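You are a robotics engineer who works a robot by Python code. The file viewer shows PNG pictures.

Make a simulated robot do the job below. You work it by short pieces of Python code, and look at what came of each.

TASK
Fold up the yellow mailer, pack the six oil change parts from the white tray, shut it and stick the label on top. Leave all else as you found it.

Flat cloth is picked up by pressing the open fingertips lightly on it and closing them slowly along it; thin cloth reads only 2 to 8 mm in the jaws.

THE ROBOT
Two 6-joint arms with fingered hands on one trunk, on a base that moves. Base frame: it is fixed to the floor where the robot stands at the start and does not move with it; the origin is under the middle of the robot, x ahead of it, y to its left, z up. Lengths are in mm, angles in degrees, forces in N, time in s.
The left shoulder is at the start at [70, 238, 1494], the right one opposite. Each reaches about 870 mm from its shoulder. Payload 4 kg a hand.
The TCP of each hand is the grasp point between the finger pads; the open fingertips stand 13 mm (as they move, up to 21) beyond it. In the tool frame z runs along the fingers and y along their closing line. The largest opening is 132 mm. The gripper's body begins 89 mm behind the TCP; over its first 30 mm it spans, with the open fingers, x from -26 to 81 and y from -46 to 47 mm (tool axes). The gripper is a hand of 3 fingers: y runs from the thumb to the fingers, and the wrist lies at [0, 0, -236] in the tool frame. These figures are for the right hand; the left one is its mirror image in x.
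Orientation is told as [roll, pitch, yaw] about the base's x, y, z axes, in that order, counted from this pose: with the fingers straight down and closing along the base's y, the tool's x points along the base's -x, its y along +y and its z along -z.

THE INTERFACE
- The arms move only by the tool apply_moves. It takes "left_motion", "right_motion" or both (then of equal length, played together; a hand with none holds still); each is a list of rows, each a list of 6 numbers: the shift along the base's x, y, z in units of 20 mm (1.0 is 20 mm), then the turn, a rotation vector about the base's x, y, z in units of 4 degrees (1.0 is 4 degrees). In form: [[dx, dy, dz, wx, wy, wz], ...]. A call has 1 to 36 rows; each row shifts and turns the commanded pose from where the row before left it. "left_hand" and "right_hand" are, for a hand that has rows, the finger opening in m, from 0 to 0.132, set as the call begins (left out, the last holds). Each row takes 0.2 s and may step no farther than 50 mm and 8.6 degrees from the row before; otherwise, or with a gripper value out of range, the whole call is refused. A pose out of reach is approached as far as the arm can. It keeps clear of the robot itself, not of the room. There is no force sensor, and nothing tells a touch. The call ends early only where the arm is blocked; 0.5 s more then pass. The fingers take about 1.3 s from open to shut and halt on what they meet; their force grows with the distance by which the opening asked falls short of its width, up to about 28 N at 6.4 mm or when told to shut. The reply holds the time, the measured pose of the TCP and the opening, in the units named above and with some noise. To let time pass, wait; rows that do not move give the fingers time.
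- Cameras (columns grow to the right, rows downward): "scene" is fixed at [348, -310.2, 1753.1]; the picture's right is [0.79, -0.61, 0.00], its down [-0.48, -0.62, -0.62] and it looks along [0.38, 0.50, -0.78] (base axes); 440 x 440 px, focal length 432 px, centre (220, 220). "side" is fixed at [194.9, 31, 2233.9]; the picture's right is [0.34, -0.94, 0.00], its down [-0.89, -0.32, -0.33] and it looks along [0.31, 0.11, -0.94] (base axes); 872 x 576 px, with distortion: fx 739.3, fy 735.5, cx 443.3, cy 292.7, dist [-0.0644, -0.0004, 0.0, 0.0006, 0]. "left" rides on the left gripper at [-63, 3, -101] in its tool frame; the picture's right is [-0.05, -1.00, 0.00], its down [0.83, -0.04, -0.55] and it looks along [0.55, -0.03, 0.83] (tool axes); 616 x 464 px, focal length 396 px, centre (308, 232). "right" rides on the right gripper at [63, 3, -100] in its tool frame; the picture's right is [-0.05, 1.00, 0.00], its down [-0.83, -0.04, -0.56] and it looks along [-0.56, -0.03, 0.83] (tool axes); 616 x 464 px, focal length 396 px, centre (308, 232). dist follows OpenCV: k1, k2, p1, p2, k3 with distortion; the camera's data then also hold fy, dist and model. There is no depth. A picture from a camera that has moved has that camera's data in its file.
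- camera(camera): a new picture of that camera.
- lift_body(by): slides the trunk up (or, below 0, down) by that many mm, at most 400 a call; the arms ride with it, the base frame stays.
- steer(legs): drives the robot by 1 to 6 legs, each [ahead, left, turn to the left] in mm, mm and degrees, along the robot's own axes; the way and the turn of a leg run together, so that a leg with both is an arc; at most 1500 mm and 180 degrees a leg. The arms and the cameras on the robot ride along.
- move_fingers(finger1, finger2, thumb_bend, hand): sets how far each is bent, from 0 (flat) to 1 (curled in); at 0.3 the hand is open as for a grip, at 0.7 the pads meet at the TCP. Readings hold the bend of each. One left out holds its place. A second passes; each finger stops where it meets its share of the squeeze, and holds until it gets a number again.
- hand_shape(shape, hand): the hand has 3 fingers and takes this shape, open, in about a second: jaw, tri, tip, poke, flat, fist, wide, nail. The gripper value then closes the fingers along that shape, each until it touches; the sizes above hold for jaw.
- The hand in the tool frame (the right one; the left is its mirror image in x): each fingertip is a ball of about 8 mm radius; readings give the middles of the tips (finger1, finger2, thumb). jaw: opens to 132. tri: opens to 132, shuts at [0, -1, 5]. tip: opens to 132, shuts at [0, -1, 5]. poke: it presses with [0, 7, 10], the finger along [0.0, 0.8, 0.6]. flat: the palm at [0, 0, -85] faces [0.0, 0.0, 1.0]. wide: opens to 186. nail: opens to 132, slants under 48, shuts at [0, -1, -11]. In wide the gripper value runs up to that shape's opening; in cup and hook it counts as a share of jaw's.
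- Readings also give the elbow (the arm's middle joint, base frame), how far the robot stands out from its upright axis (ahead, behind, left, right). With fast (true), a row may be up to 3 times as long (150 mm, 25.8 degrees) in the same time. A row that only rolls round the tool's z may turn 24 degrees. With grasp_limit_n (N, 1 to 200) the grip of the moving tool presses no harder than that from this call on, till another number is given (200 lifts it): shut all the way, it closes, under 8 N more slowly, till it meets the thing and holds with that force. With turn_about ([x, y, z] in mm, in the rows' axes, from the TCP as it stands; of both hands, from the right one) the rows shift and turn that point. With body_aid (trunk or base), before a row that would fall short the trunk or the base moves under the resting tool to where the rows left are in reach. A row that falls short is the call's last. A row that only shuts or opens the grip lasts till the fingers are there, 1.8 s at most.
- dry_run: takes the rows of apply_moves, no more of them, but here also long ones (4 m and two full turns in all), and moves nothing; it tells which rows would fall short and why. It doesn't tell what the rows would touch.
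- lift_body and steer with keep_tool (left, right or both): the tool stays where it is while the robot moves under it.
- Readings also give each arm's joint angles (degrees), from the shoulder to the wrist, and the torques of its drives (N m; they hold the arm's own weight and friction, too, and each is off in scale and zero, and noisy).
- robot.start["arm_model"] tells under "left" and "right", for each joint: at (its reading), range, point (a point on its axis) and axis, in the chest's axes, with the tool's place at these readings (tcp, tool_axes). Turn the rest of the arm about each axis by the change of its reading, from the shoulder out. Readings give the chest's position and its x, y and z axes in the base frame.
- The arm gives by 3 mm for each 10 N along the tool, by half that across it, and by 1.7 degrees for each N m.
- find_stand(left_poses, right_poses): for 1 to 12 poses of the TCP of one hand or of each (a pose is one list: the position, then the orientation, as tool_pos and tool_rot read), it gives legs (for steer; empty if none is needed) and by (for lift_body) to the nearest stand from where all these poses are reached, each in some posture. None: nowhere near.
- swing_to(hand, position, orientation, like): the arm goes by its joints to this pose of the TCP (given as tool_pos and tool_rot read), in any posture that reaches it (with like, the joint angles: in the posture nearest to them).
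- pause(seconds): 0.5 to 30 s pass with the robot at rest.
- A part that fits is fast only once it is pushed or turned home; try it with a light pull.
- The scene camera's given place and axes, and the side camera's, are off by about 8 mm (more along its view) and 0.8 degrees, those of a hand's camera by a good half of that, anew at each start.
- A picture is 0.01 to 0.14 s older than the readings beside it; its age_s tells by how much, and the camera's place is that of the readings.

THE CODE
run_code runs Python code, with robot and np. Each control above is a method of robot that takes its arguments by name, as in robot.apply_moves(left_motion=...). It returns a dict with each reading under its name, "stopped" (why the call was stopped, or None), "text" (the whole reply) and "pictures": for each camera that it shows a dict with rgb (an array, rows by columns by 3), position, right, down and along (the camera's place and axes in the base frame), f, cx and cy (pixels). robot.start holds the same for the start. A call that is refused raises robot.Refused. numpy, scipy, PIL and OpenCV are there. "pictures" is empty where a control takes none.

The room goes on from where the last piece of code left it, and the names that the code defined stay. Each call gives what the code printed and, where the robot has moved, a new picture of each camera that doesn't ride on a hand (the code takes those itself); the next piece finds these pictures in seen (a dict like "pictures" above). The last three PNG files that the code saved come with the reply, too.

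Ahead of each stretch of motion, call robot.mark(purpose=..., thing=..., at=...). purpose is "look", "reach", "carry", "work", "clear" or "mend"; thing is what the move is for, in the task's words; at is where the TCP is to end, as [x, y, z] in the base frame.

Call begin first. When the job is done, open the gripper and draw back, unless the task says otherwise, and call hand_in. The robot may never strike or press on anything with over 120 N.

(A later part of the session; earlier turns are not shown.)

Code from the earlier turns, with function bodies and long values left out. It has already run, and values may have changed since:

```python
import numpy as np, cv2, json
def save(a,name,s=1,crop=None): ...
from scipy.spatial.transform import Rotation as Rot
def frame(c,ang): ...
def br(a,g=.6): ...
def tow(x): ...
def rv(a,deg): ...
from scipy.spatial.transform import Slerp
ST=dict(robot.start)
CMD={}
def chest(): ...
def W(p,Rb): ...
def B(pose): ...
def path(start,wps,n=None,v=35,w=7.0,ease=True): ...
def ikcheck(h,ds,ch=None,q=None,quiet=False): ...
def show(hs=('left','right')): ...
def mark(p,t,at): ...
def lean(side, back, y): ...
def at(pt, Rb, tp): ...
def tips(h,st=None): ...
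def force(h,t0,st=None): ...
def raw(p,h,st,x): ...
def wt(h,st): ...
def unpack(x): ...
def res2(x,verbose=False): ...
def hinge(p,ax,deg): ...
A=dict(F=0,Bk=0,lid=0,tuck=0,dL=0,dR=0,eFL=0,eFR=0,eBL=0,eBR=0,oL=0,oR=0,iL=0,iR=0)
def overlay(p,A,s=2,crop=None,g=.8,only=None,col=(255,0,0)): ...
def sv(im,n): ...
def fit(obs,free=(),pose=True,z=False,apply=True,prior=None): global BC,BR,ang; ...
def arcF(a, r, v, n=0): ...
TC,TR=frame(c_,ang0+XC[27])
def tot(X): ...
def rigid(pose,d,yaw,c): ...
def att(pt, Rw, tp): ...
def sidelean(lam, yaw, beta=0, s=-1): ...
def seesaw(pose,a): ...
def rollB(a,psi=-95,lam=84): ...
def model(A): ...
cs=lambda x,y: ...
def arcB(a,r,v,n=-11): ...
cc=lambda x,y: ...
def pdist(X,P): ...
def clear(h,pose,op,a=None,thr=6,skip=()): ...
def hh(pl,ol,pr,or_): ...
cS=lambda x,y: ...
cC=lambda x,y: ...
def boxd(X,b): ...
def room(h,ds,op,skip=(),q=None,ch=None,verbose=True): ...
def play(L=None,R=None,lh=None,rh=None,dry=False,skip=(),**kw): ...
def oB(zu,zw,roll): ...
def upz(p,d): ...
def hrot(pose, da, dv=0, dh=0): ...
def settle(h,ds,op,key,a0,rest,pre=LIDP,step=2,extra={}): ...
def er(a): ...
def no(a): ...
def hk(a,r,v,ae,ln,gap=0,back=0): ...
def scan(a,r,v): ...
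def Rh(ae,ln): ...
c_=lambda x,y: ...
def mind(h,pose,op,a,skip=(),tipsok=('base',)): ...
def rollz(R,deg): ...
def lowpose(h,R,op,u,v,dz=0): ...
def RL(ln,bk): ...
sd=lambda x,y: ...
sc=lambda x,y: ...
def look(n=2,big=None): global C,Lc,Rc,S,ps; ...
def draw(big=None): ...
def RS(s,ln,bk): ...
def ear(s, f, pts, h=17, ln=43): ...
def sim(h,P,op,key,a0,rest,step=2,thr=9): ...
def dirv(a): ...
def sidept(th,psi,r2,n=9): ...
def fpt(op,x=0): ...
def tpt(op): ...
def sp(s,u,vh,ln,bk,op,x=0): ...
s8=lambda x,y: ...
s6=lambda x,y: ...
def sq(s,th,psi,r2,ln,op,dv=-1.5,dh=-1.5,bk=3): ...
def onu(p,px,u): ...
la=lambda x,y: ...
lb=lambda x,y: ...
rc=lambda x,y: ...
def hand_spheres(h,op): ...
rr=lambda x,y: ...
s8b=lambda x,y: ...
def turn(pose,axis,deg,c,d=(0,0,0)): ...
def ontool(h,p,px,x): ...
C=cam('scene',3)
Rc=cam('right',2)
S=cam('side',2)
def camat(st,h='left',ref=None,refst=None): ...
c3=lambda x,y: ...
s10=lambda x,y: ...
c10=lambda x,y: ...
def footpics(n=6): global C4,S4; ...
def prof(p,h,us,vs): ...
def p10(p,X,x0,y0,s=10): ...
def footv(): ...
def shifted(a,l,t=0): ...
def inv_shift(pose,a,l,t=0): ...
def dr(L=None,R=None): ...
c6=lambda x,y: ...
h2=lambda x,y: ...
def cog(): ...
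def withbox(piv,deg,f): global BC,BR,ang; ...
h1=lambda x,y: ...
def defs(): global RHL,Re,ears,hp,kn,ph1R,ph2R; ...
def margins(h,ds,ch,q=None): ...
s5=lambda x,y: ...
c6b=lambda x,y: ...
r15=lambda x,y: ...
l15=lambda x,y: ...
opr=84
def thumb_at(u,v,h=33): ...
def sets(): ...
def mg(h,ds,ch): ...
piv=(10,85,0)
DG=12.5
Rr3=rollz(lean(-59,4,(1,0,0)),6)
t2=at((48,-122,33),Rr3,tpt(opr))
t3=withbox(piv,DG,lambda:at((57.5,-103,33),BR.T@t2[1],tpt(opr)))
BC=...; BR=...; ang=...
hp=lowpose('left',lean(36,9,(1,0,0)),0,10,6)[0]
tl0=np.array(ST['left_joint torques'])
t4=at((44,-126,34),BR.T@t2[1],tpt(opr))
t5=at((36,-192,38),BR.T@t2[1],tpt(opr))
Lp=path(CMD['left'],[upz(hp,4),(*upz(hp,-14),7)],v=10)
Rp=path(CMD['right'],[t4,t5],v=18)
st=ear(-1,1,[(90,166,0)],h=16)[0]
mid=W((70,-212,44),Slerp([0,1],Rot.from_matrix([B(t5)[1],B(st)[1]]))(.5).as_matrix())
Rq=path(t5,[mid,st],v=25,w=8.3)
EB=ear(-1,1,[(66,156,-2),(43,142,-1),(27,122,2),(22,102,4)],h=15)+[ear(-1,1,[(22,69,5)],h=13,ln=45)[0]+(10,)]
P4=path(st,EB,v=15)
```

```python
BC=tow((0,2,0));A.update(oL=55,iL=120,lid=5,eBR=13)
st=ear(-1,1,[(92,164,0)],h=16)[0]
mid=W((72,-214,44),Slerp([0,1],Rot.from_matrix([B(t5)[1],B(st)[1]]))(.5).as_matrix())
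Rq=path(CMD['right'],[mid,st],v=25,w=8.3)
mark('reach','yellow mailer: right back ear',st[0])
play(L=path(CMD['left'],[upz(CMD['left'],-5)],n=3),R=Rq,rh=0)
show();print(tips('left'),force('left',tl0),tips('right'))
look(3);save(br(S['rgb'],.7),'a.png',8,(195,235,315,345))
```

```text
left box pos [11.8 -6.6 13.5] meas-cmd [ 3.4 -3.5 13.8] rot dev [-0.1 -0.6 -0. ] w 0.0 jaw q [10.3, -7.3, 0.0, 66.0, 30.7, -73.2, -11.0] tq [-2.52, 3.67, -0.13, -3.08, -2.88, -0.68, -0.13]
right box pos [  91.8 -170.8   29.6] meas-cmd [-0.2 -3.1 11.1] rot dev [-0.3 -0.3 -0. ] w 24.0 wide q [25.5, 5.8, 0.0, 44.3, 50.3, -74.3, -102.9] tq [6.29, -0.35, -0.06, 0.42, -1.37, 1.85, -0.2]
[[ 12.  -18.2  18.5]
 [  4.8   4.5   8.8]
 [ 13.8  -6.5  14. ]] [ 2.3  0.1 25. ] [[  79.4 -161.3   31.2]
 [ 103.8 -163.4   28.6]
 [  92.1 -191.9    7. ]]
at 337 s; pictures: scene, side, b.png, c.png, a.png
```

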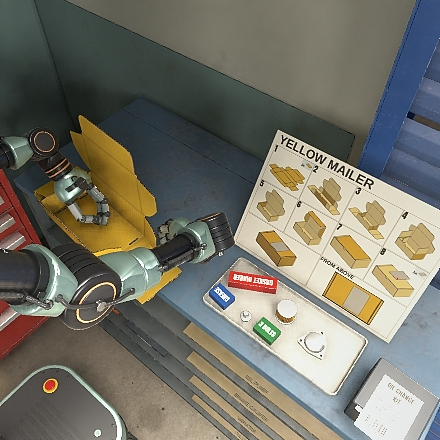

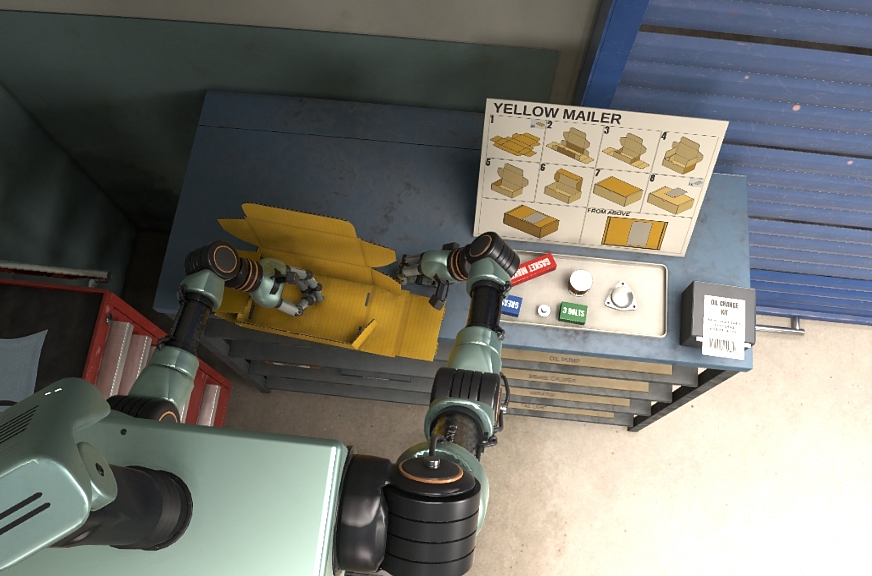

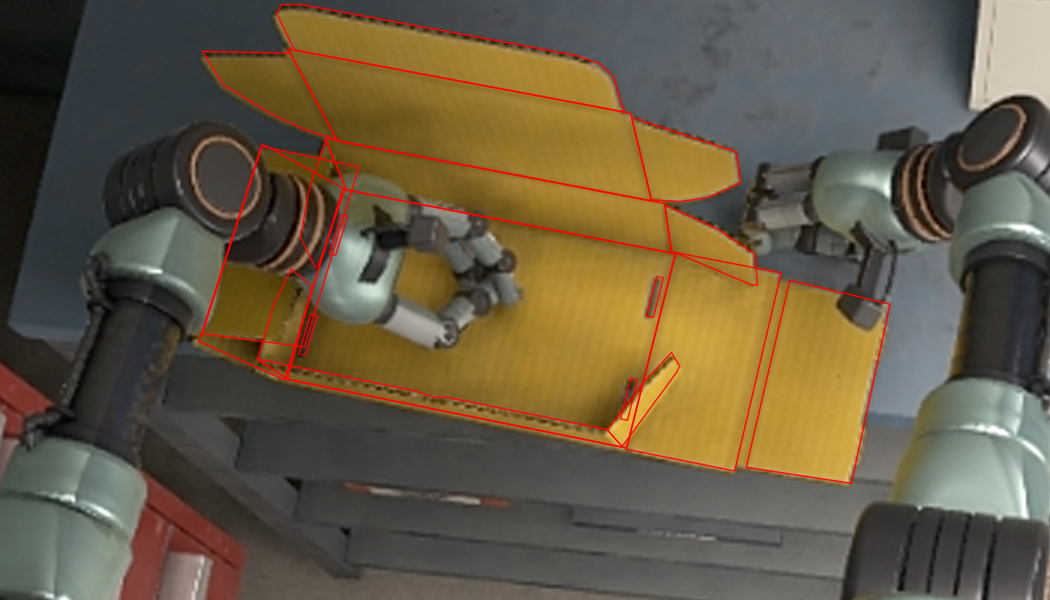

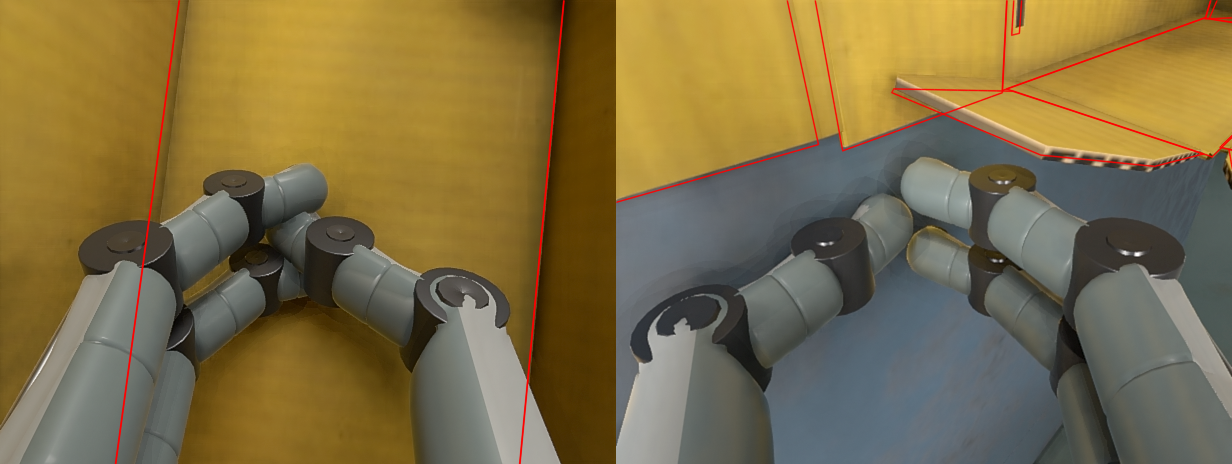

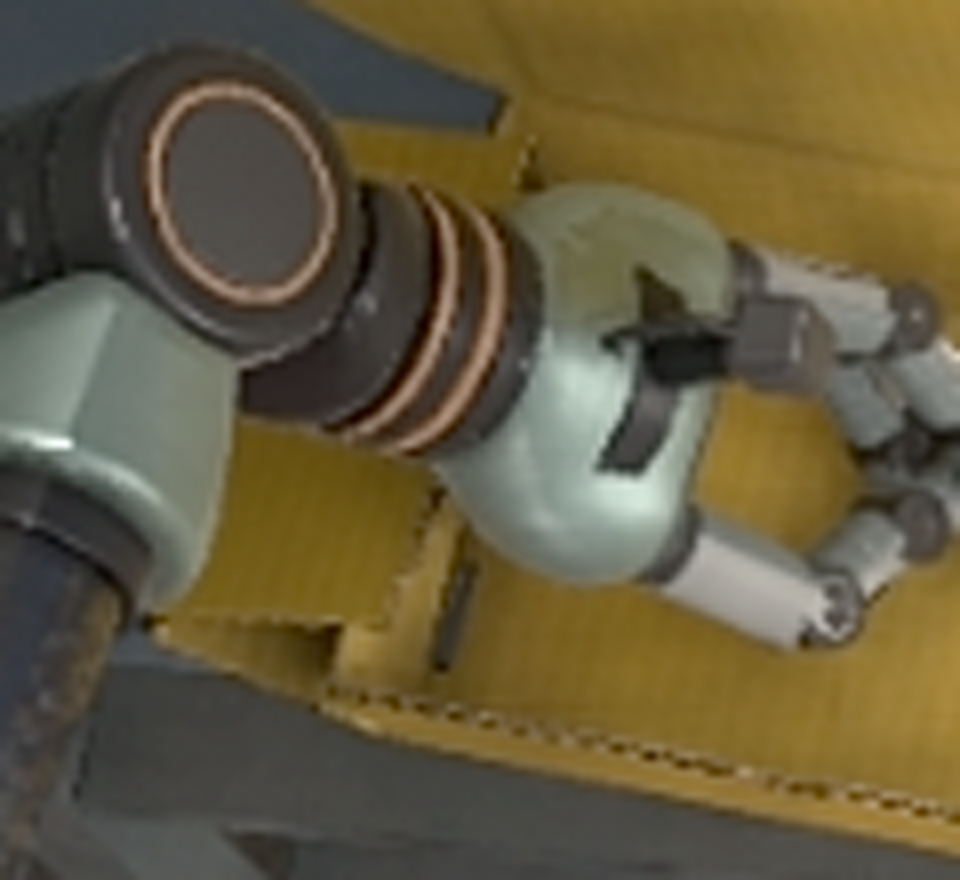

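```python
mark('mend','yellow mailer: right back ear',upz(st,16)[0])
play(R=[upz(st,10),upz(st,17),upz(st,17)],rh=0)
show(('right',));print(tips('right'),ST['right_fingertips'])
```

```text
right box pos [  90.6 -168.2   36.1] meas-cmd [-1.4 -0.5  0.6] rot dev [ 0.4 -0.  -0. ] w 0.0 wide q [23.7, 5.8, 0.0, 48.7, 50.5, -76.0, -100.7] tq [11.85, 1.19, -0.07, 4.83, 0.46, 0.0, -0.03]
[[  78.7 -166.3   33.9]
 [ 102.1 -165.8   33. ]
 [  91.1 -169.4   33.3]] [[11.9, -0.1, 2.9], [-11.5, -0.4, 3.9], [-0.5, -2.8, 1.2]]
at 339 s; pictures: scene, side
```

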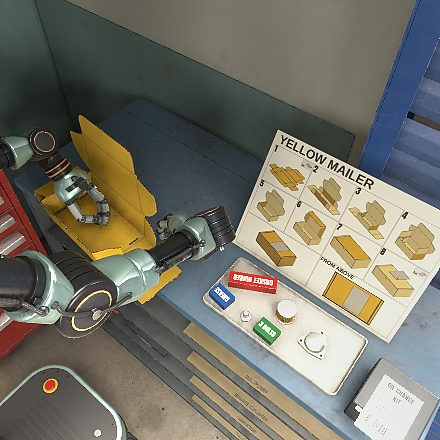

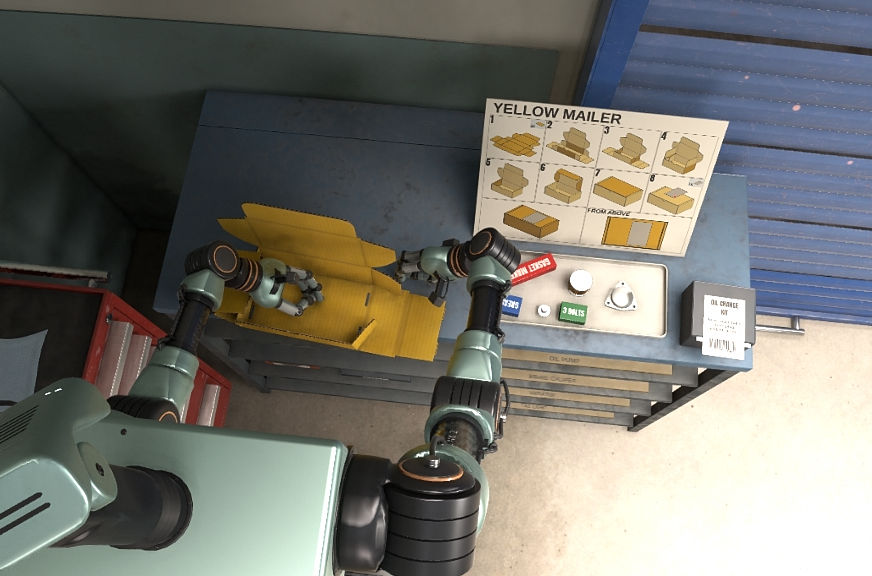

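```python
EB1=ear(-1,1,[(84,162,-1),(66,157,-2),(45,145,-1),(29,126,2)],h=15)
mark('work','yellow mailer: fold the right back ear in',EB1[-1][0])
t0=np.array(ST['right_joint torques'])
play(R=path(CMD['right'],EB1,v=14))
A['eBR']=90;look(2);show();print(force('right',t0))
```

```text
left box pos [12.2 -5.9 14.4] meas-cmd [ 3.7 -2.9 14.7] rot dev [-0.1 -0.4  0.2] w 0.0 jaw q [10.3, -7.4, 0.0, 66.2, 30.7, -73.5, -10.7] tq [-2.14, 4.63, -0.12, -3.3, -3.33, -0.04, -0.21]
right box pos [  27.2 -129.5   18. ] meas-cmd [-1.7  0.2  0.5] rot dev [ 0.2  0.1 -0.3] w 0.0 wide q [10.1, 1.3, 0.0, 64.8, 46.2, -74.0, -97.7] tq [9.41, -0.74, -0.23, 4.82, 0.53, -0.08, -0.02]
[ 0.6 -3.6  3.4]
at 341 s; pictures: scene, side, a.png, b.png, c.png
```

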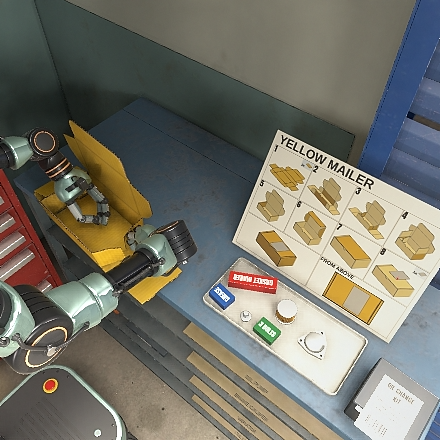

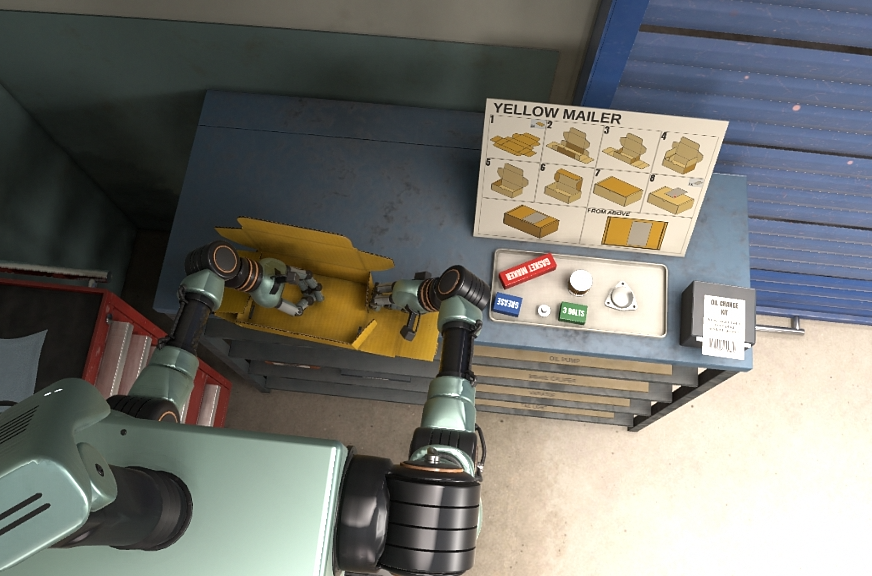

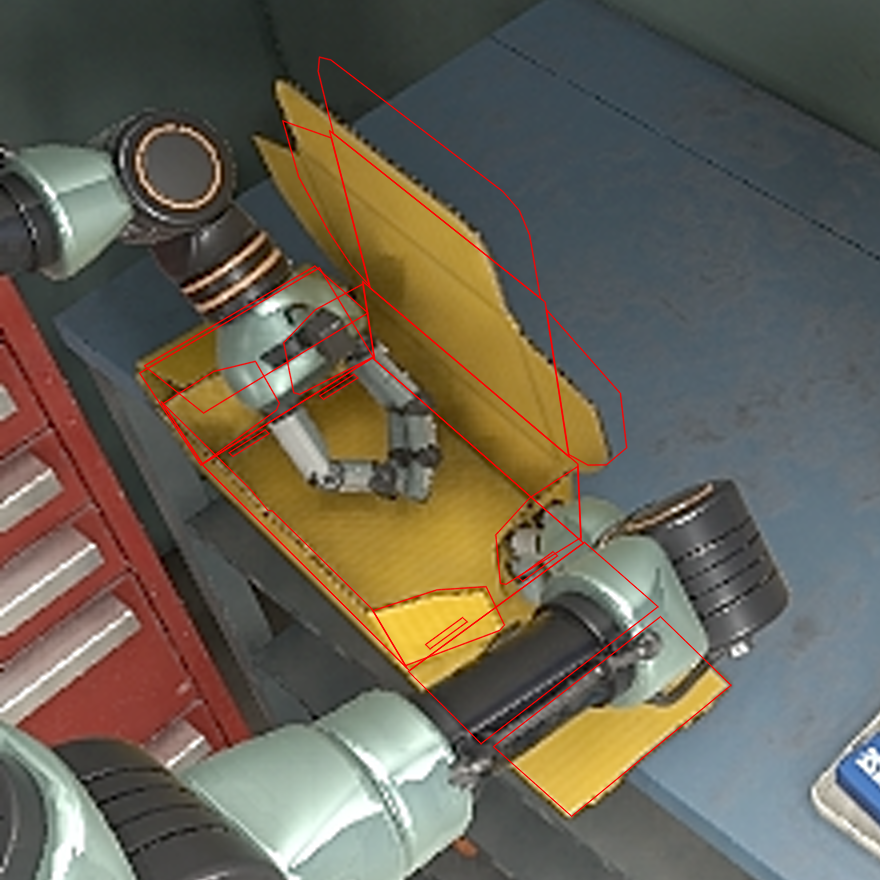

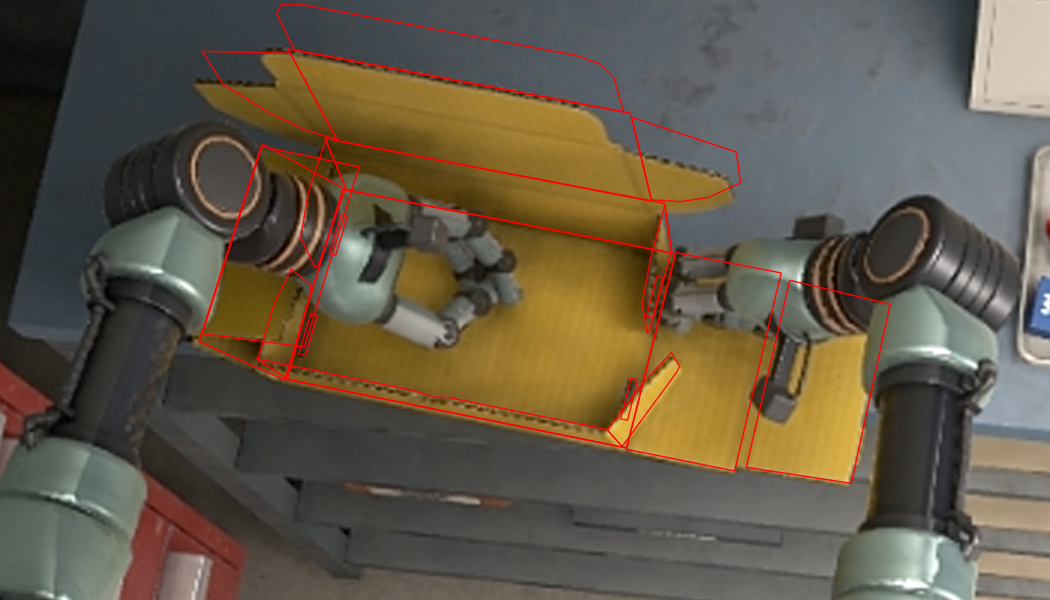

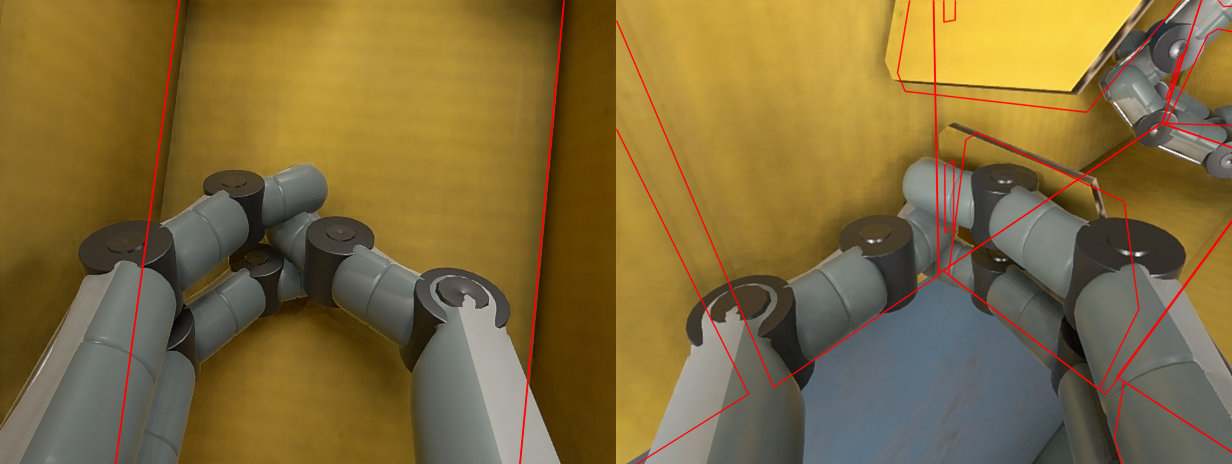

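```python
A.update(Bk=86,lid=12)
EB2=ear(-1,1,[(22,102,4)],h=15)+[ear(-1,1,[(22,71,5)],h=13,ln=45)[0]+(10,)]
P4=path(CMD['right'],EB2,v=14);P4+=[P4[-1]]*4
play(R=P4)
A['eBR']=150;look(2);im1=overlay(Rc,A,1)
TRN=ear(-1,1,[(21,100,3),(20,140,1),(10,156,0)],h=16)+ear(-1,-1,[(22,156,-1)],h=16)
P5=path(CMD['right'],TRN,v=22)
print([clear('right',d,0,{'eBR':88},thr=5) for d in P5[3:]])
mark('reach','yellow mailer: right front ear',TRN[-1][0]);play(R=P5)
A['eBR']=88;look(2);sv(np.hstack([im1,overlay(Rc,A,1)]),'c.png')
EF=ear(-1,-1,[(30,140,-2),(25,122,-3),(22,102,-4)],h=15)+[ear(-1,-1,[(21,71,-4)],h=13,ln=45)[0]+(10,)]
P6=path(CMD['right'],EF,v=14);sim('right',P6,0,'eFR',66,66)
```

```text
[[], [], [], []]
0 [ -25. -154.   18.] (66, []) []
1 [ -30. -143.   18.] (72, ['eFR:Btip -0']) []
2 [ -26. -131.   18.] (84, ['eFR:Btip -1']) []
3 [ -24. -119.   18.] (102, ['eFR:Atip -0']) ['eBR:B1 8']
4 [ -22. -106.   18.] (120, ['eFR:Atip -1']) ['eBR:B1 4']
5 [-22. -97.  17.] (132, ['eFR:Atip -1']) ['eBR:B1 7', 'oR:T2 9']
6 [-21. -88.  16.] (142, ['eFR:Atip -0']) []
7 [-21. -79.  16.] (148, ['eFR:Atip -1']) []
8 [-21. -75.  15.] (150, ['eFR:Atip -1']) []
at 345 s; pictures: scene, side, a.png, b.png, c.png
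```

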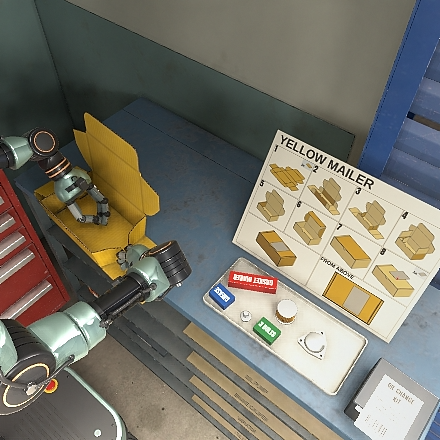

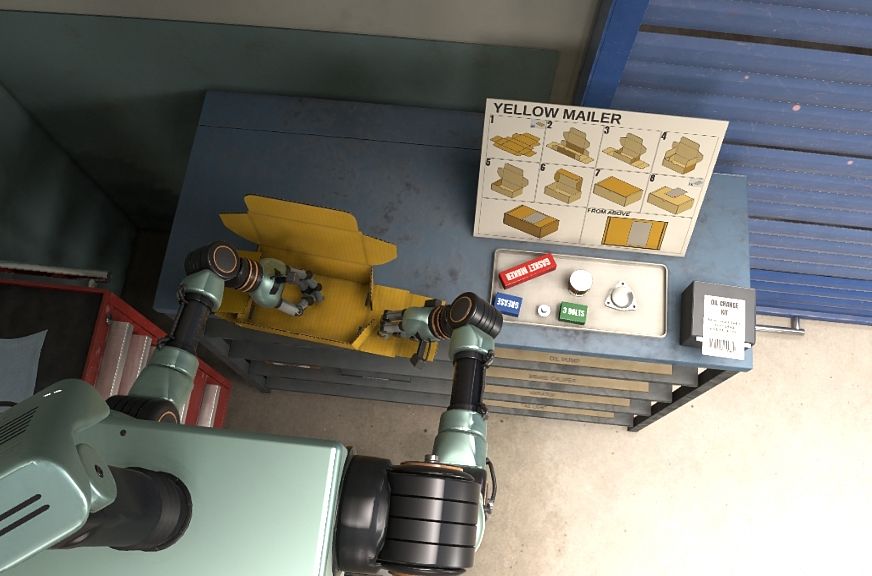

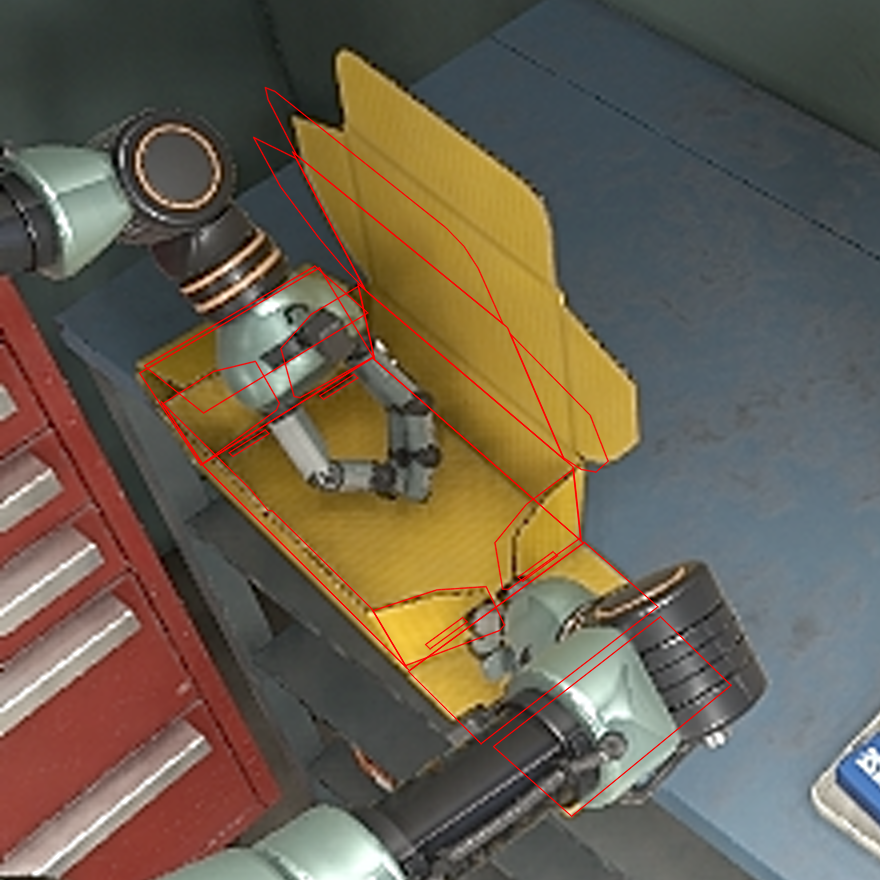

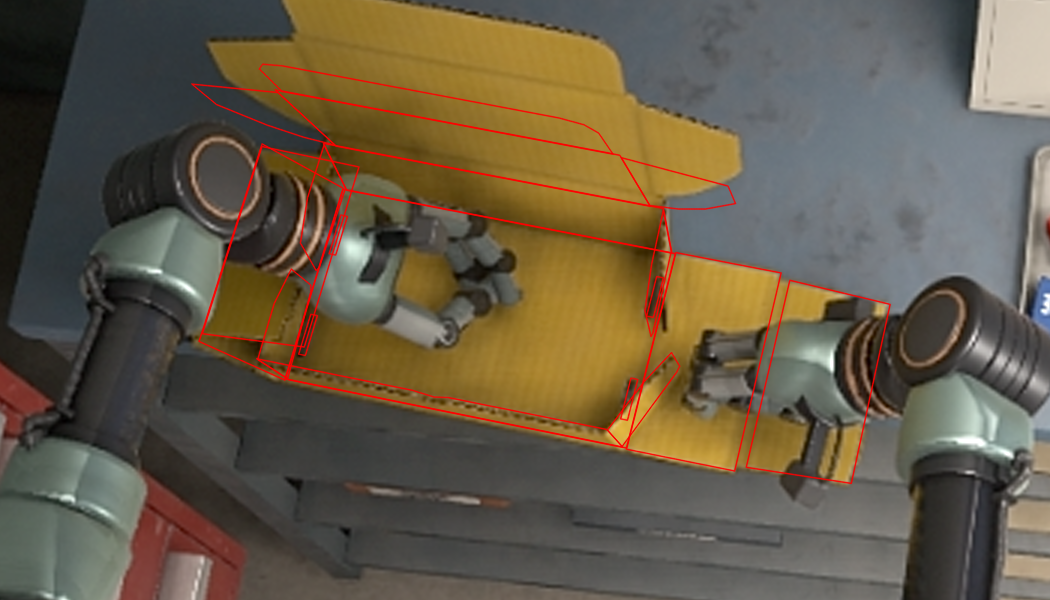

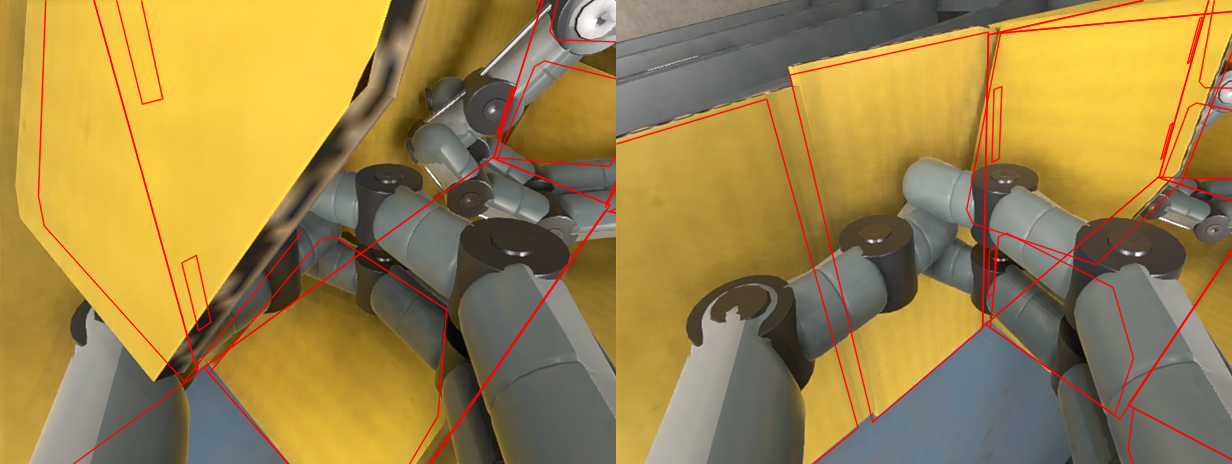

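```python
EF=ear(-1,-1,[(30,140,-2),(25,122,-3),(22,102,-4)],h=15)+[ear(-1,-1,[(23,66,-5)],h=13,ln=45)[0]+(10,)]
P6=path(CMD['right'],EF,v=14);P6+=[P6[-1]]*4
mark('work','yellow mailer: fold the right front ear in',P6[-1][0]);play(R=P6)
A['eFR']=150;look(1);im1=overlay(Rc,A,1)
RET=ear(-1,-1,[(21,100,-3),(18,142,0)],h=16)
mark('clear','yellow mailer: right front ear',RET[-1][0]);play(R=path(CMD['right'],RET,v=22))
A.update(eFR=85,eBR=80,Bk=80,lid=2,F=82);look(3);sv(np.hstack([im1,overlay(Rc,A,1)]),'c.png')
save(br(S['rgb'],.7),'a.png',10,(325,255,415,365))
```

```text
at 350 s; pictures: scene, side, b.png, c.png, a.png
```

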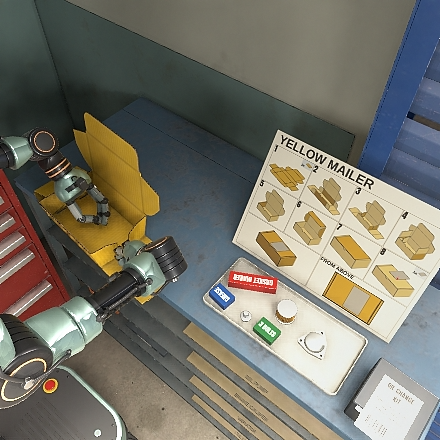

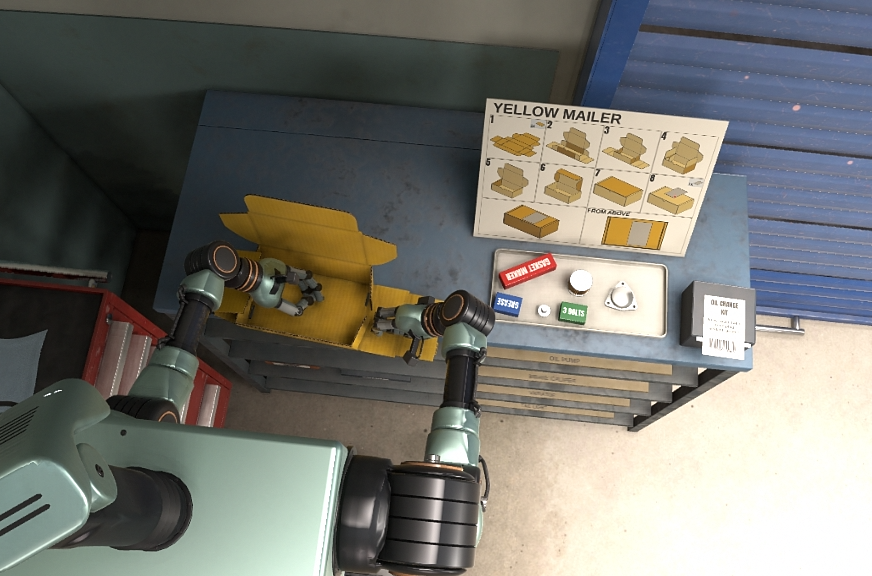

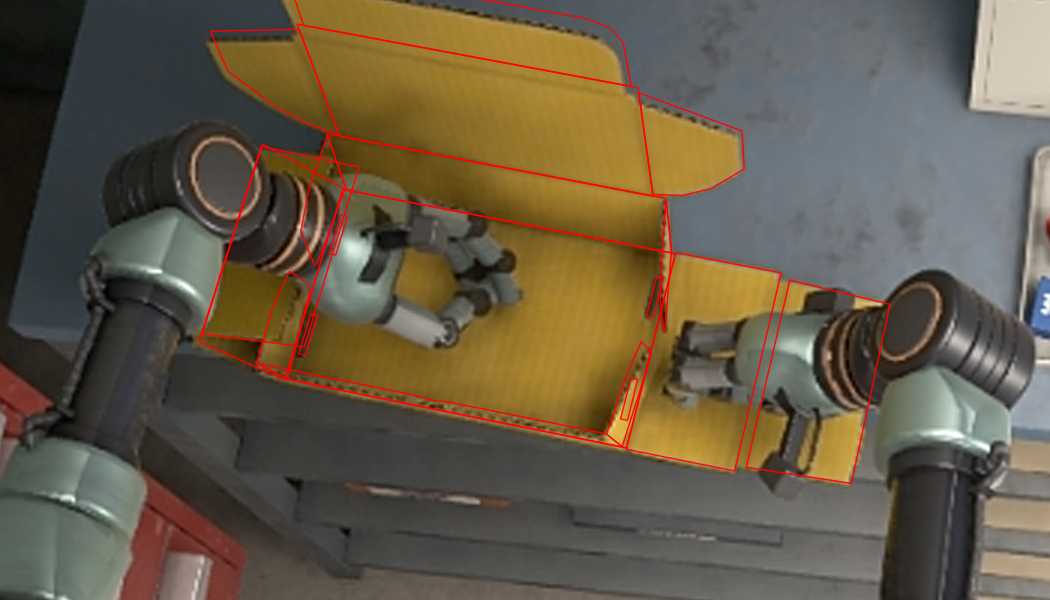

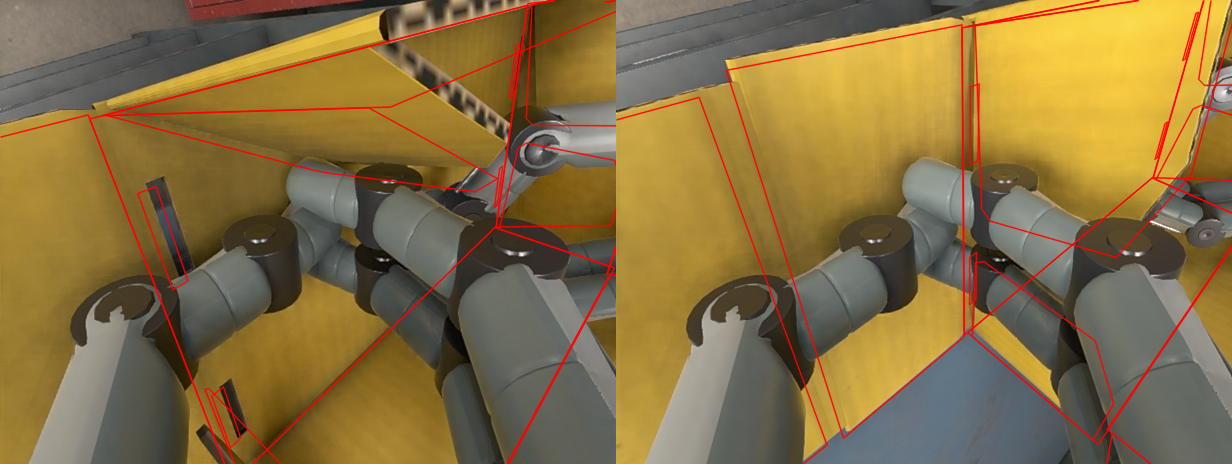

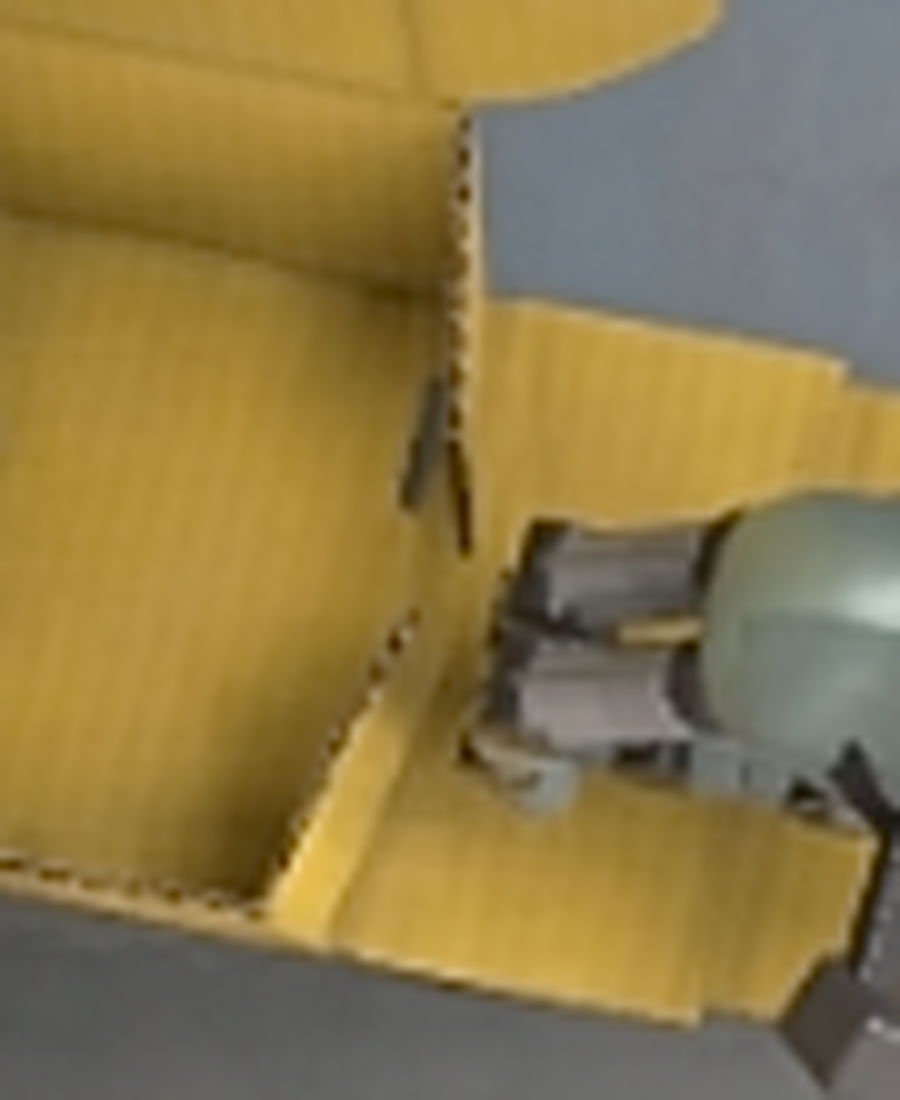

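```python
A.update(F=80,Bk=80,lid=4,eFR=84,eBR=80)
for f,key,bk,u,v in((1,'eBR',10,34,62),(1,'eBR',14,38,62),(-1,'eFR',-10,33,62),(-1,'eFR',-14,36,62)):
    P=path(ear(-1,f,[(21,125,f*3)],h=15)[0],ear(-1,f,[(21,98,f*4),(23,76,f*7)],h=14,ln=45)+ear(-1,f,[(u,v,bk)],h=13,ln=45),v=9)
    print(key,u,v,bk);sim('right',P[-5:],0,key,140,80,step=1,thr=7);ikcheck('right',P)
```

```text
eBR 34 62 10
0 [ 22. -91.  16.] (138, ['eBR:Btip -0']) []
1 [ 22. -83.  16.] (146, ['eBR:Btip -0']) []
2 [ 26. -76.  16.] (154, ['eBR:Btip -0']) []
3 [ 31. -69.  16.] (162, ['eBR:Btip -0']) []
4 [ 34. -66.  15.] (166, ['eBR:Btip -0']) ['eFR:cam 5']
right rows 9 ik err 0.0 margin 3 maxstep 8 end q [   9.   -6.    0.   64.   42.  -65. -104.] []
eBR 38 62 14
0 [ 22. -90.  16.] (139, ['eBR:Btip -1']) []
1 [ 23. -81.  16.] (147, ['eBR:Btip -0']) []
2 [ 28. -75.  16.] (156, ['eBR:Btip -1']) []
3 [ 34. -69.  16.] (166, ['eBR:Btip -0']) ['eFR:cam 6']
4 [ 37. -66.  15.] (170, ['eBR:Btip -0']) ['eFR:cam 3']
right rows 9 ik err 0.0 margin 3 maxstep 8 end q [   8.   -7.    0.   65.   42.  -62. -106.] []
eFR 33 62 -10
0 [-22. -92.  16.] (138, ['eFR:Atip -0']) []
1 [-22. -83.  16.] (145, ['eFR:Atip -1']) []
2 [-25. -76.  16.] (153, ['eFR:Atip -0']) []
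3 [-30. -69.  16.] (161, ['eFR:Atip -1']) []
4 [-33. -66.  15.] (165, ['eFR:Atip -0']) []
right rows 9 ik err 0.0 margin 3 maxstep 3 end q [  8.  -6.   0.  66.  40. -79. -89.] []
eFR 36 62 -14
0 [-22. -91.  16.] (139, ['eFR:Atip -0']) []
1 [-23. -82.  16.] (146, ['eFR:Atip -1']) []
2 [-27. -75.  16.] (155, ['eFR:Atip -0']) []
3 [-33. -69.  16.] (164, ['eFR:Atip -0']) []
4 [-35. -66.  15.] (168, ['eFR:Atip -0']) []
right rows 9 ik err 0.0 margin 3 maxstep 3 end q [  9.  -6.   0.  63.  40. -81. -86.] []
at 350 s; pictures: none, as the robot has not moved
```

```python
def deep(f,u,v,bk):
    a=ear(-1,f,[(21,124,f*2),(21,98,f*4)],h=15)+[ear(-1,f,[(23,77,f*6)],h=14,ln=45)[0]+(12,),ear(-1,f,[(u,v,bk)],h=13,ln=45)[0]+(7,)]
    b=ear(-1,f,[(23,77,f*6)],h=14,ln=45)+ear(-1,f,[(21,98,f*4),(20,132,f*1)],h=15)
    return a,b
a,b=deep(-1,29,64,-8);a2,b2=deep(1,32,63,7)
P=path(CMD['right'],a,v=17);P+=[P[-1]]*3;P+=path(P[-1],b+a2,v=19);P+=[P[-1]]*3
P+=path(P[-1],b2[:-1]+ear(-1,1,[(14,140,1)],h=18),v=22)
print(len(P));mark('work','yellow mailer: crease both right ears further',a2[-1][0])
play(R=P)
A.update(eFR=88,eBR=88);look(3)
save(br(S['rgb'],.7),'a.png',10,(325,255,415,365))
```

```text
32
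at 356 s; pictures: scene, side, b.png, c.png, a.png
```

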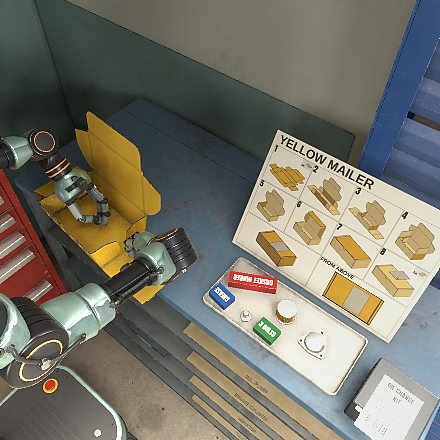

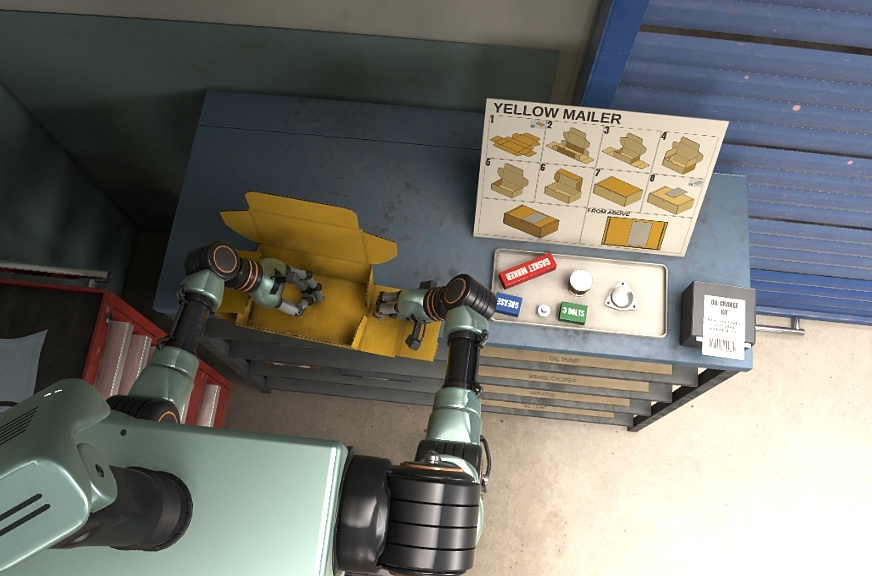

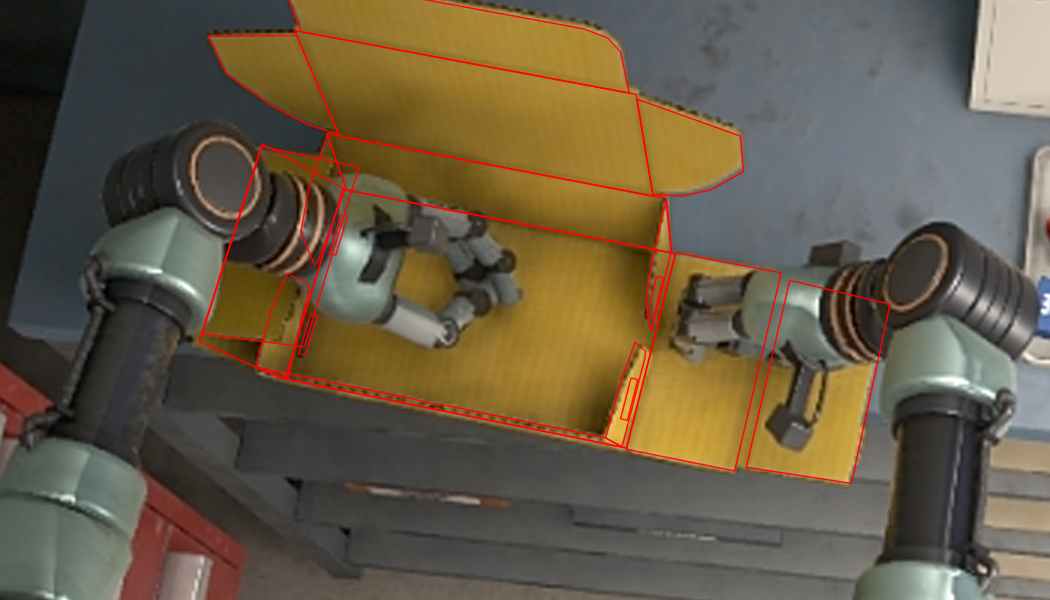

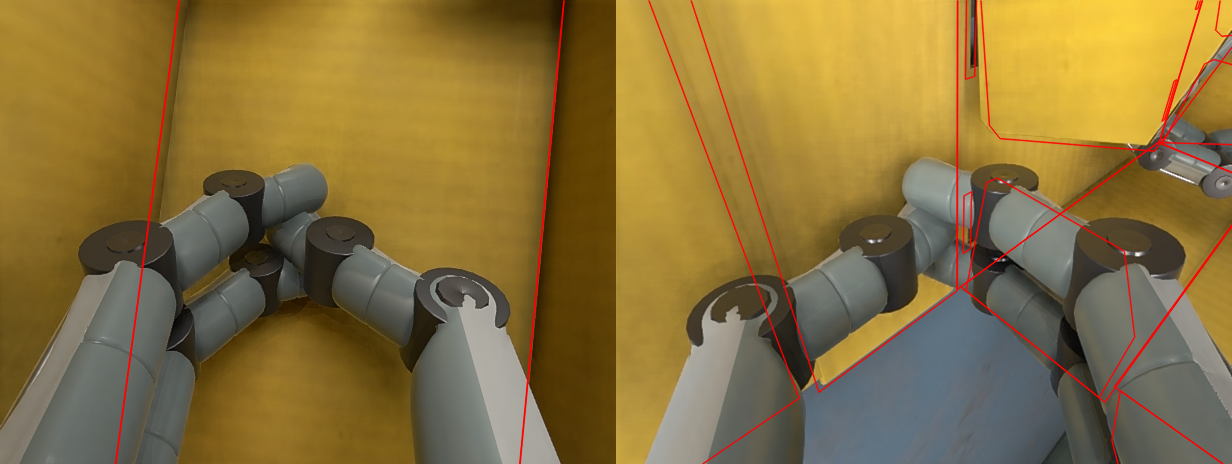

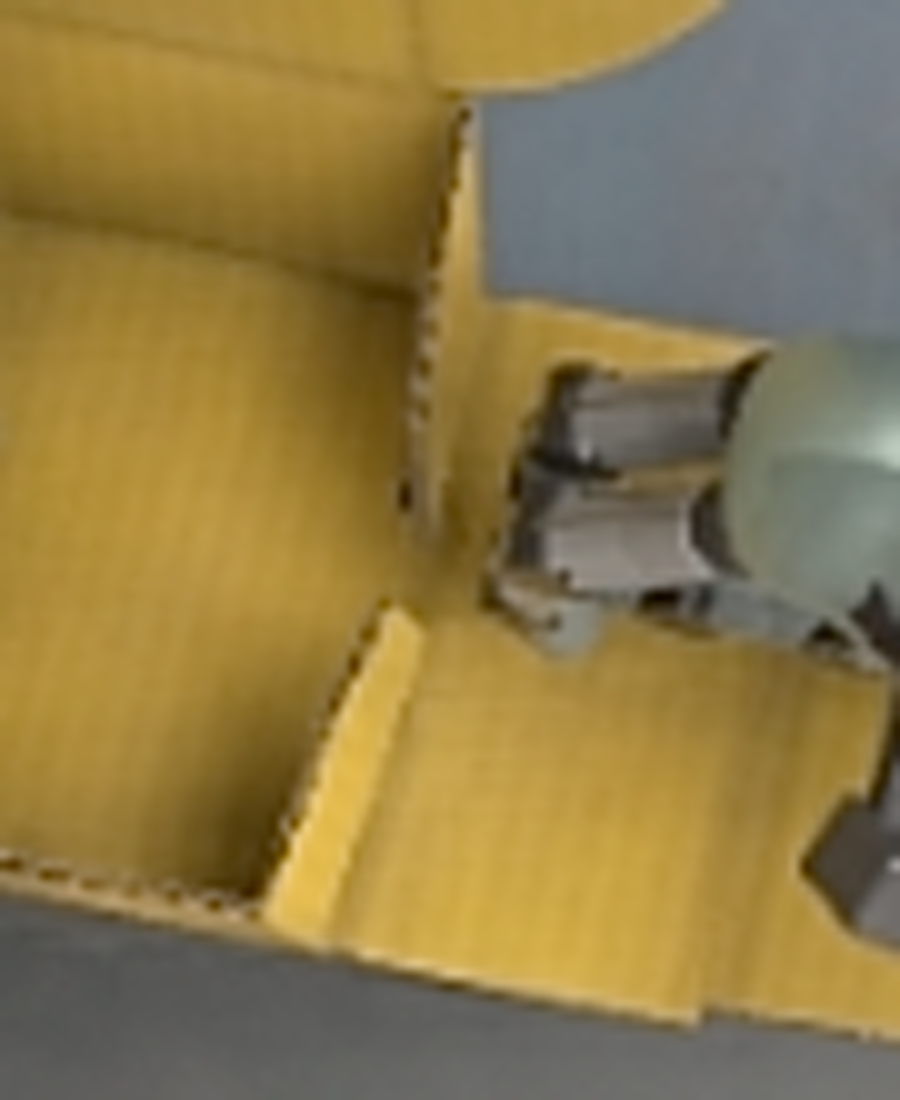

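```python
RVv=rollz(lean(-62,2,(1,0,0)),7)
pa=W((0,-168,48),Slerp([0,1],Rot.from_matrix([B(CMD['right'])[1],RVv]))(.65).as_matrix());pb=W((0,-160,44),RVv);pc=W((0,-109,39),RVv)
P1=path(CMD['right'],[pa],w=8.3);P2=path(pa,[pb,pc],v=14,w=8.3)
print([clear('right',d,0,thr=6) for d in P1],[clear('right',d,min(172,30*(i+1)),thr=6) for i,d in enumerate(P2)])
if play(R=P1+P2,dry=True):
    mark('mend','yellow mailer: hold front and back wall upright',pc[0])
    play(R=P1);P2a=path(pa,[pb],n=6);play(R=P2a,rh=176);print(ST['right_width'])
    play(R=path(pb,[pc],v=18))
    print(tips('right'),ST['right_fingertips'],ST['right_bend']);look(2)
```

```text
[[], [], [], [], [], [], [], [], []] [[], [], [], [], [], [], [], [], ['F:T2 3', 'eFR:T2 3']]
right room {}
right rows 18 ik err 0.0 margin 12 maxstep 7 end q [  8.   4.   0.  59.  69. -75. -12.] []
every row is in reach

175.9
[[  97.1 -117.6   43.3]
 [  92.5 -128.4   21.7]
 [ -97.7 -111.6   51.3]] [[12.5, 98.0, -9.2], [-12.0, 96.3, -8.8], [-0.7, -96.6, -11.5]] [0.08, 0.08, 0.0]
at 361 s; pictures: scene, side, a.png, b.png, c.png
```

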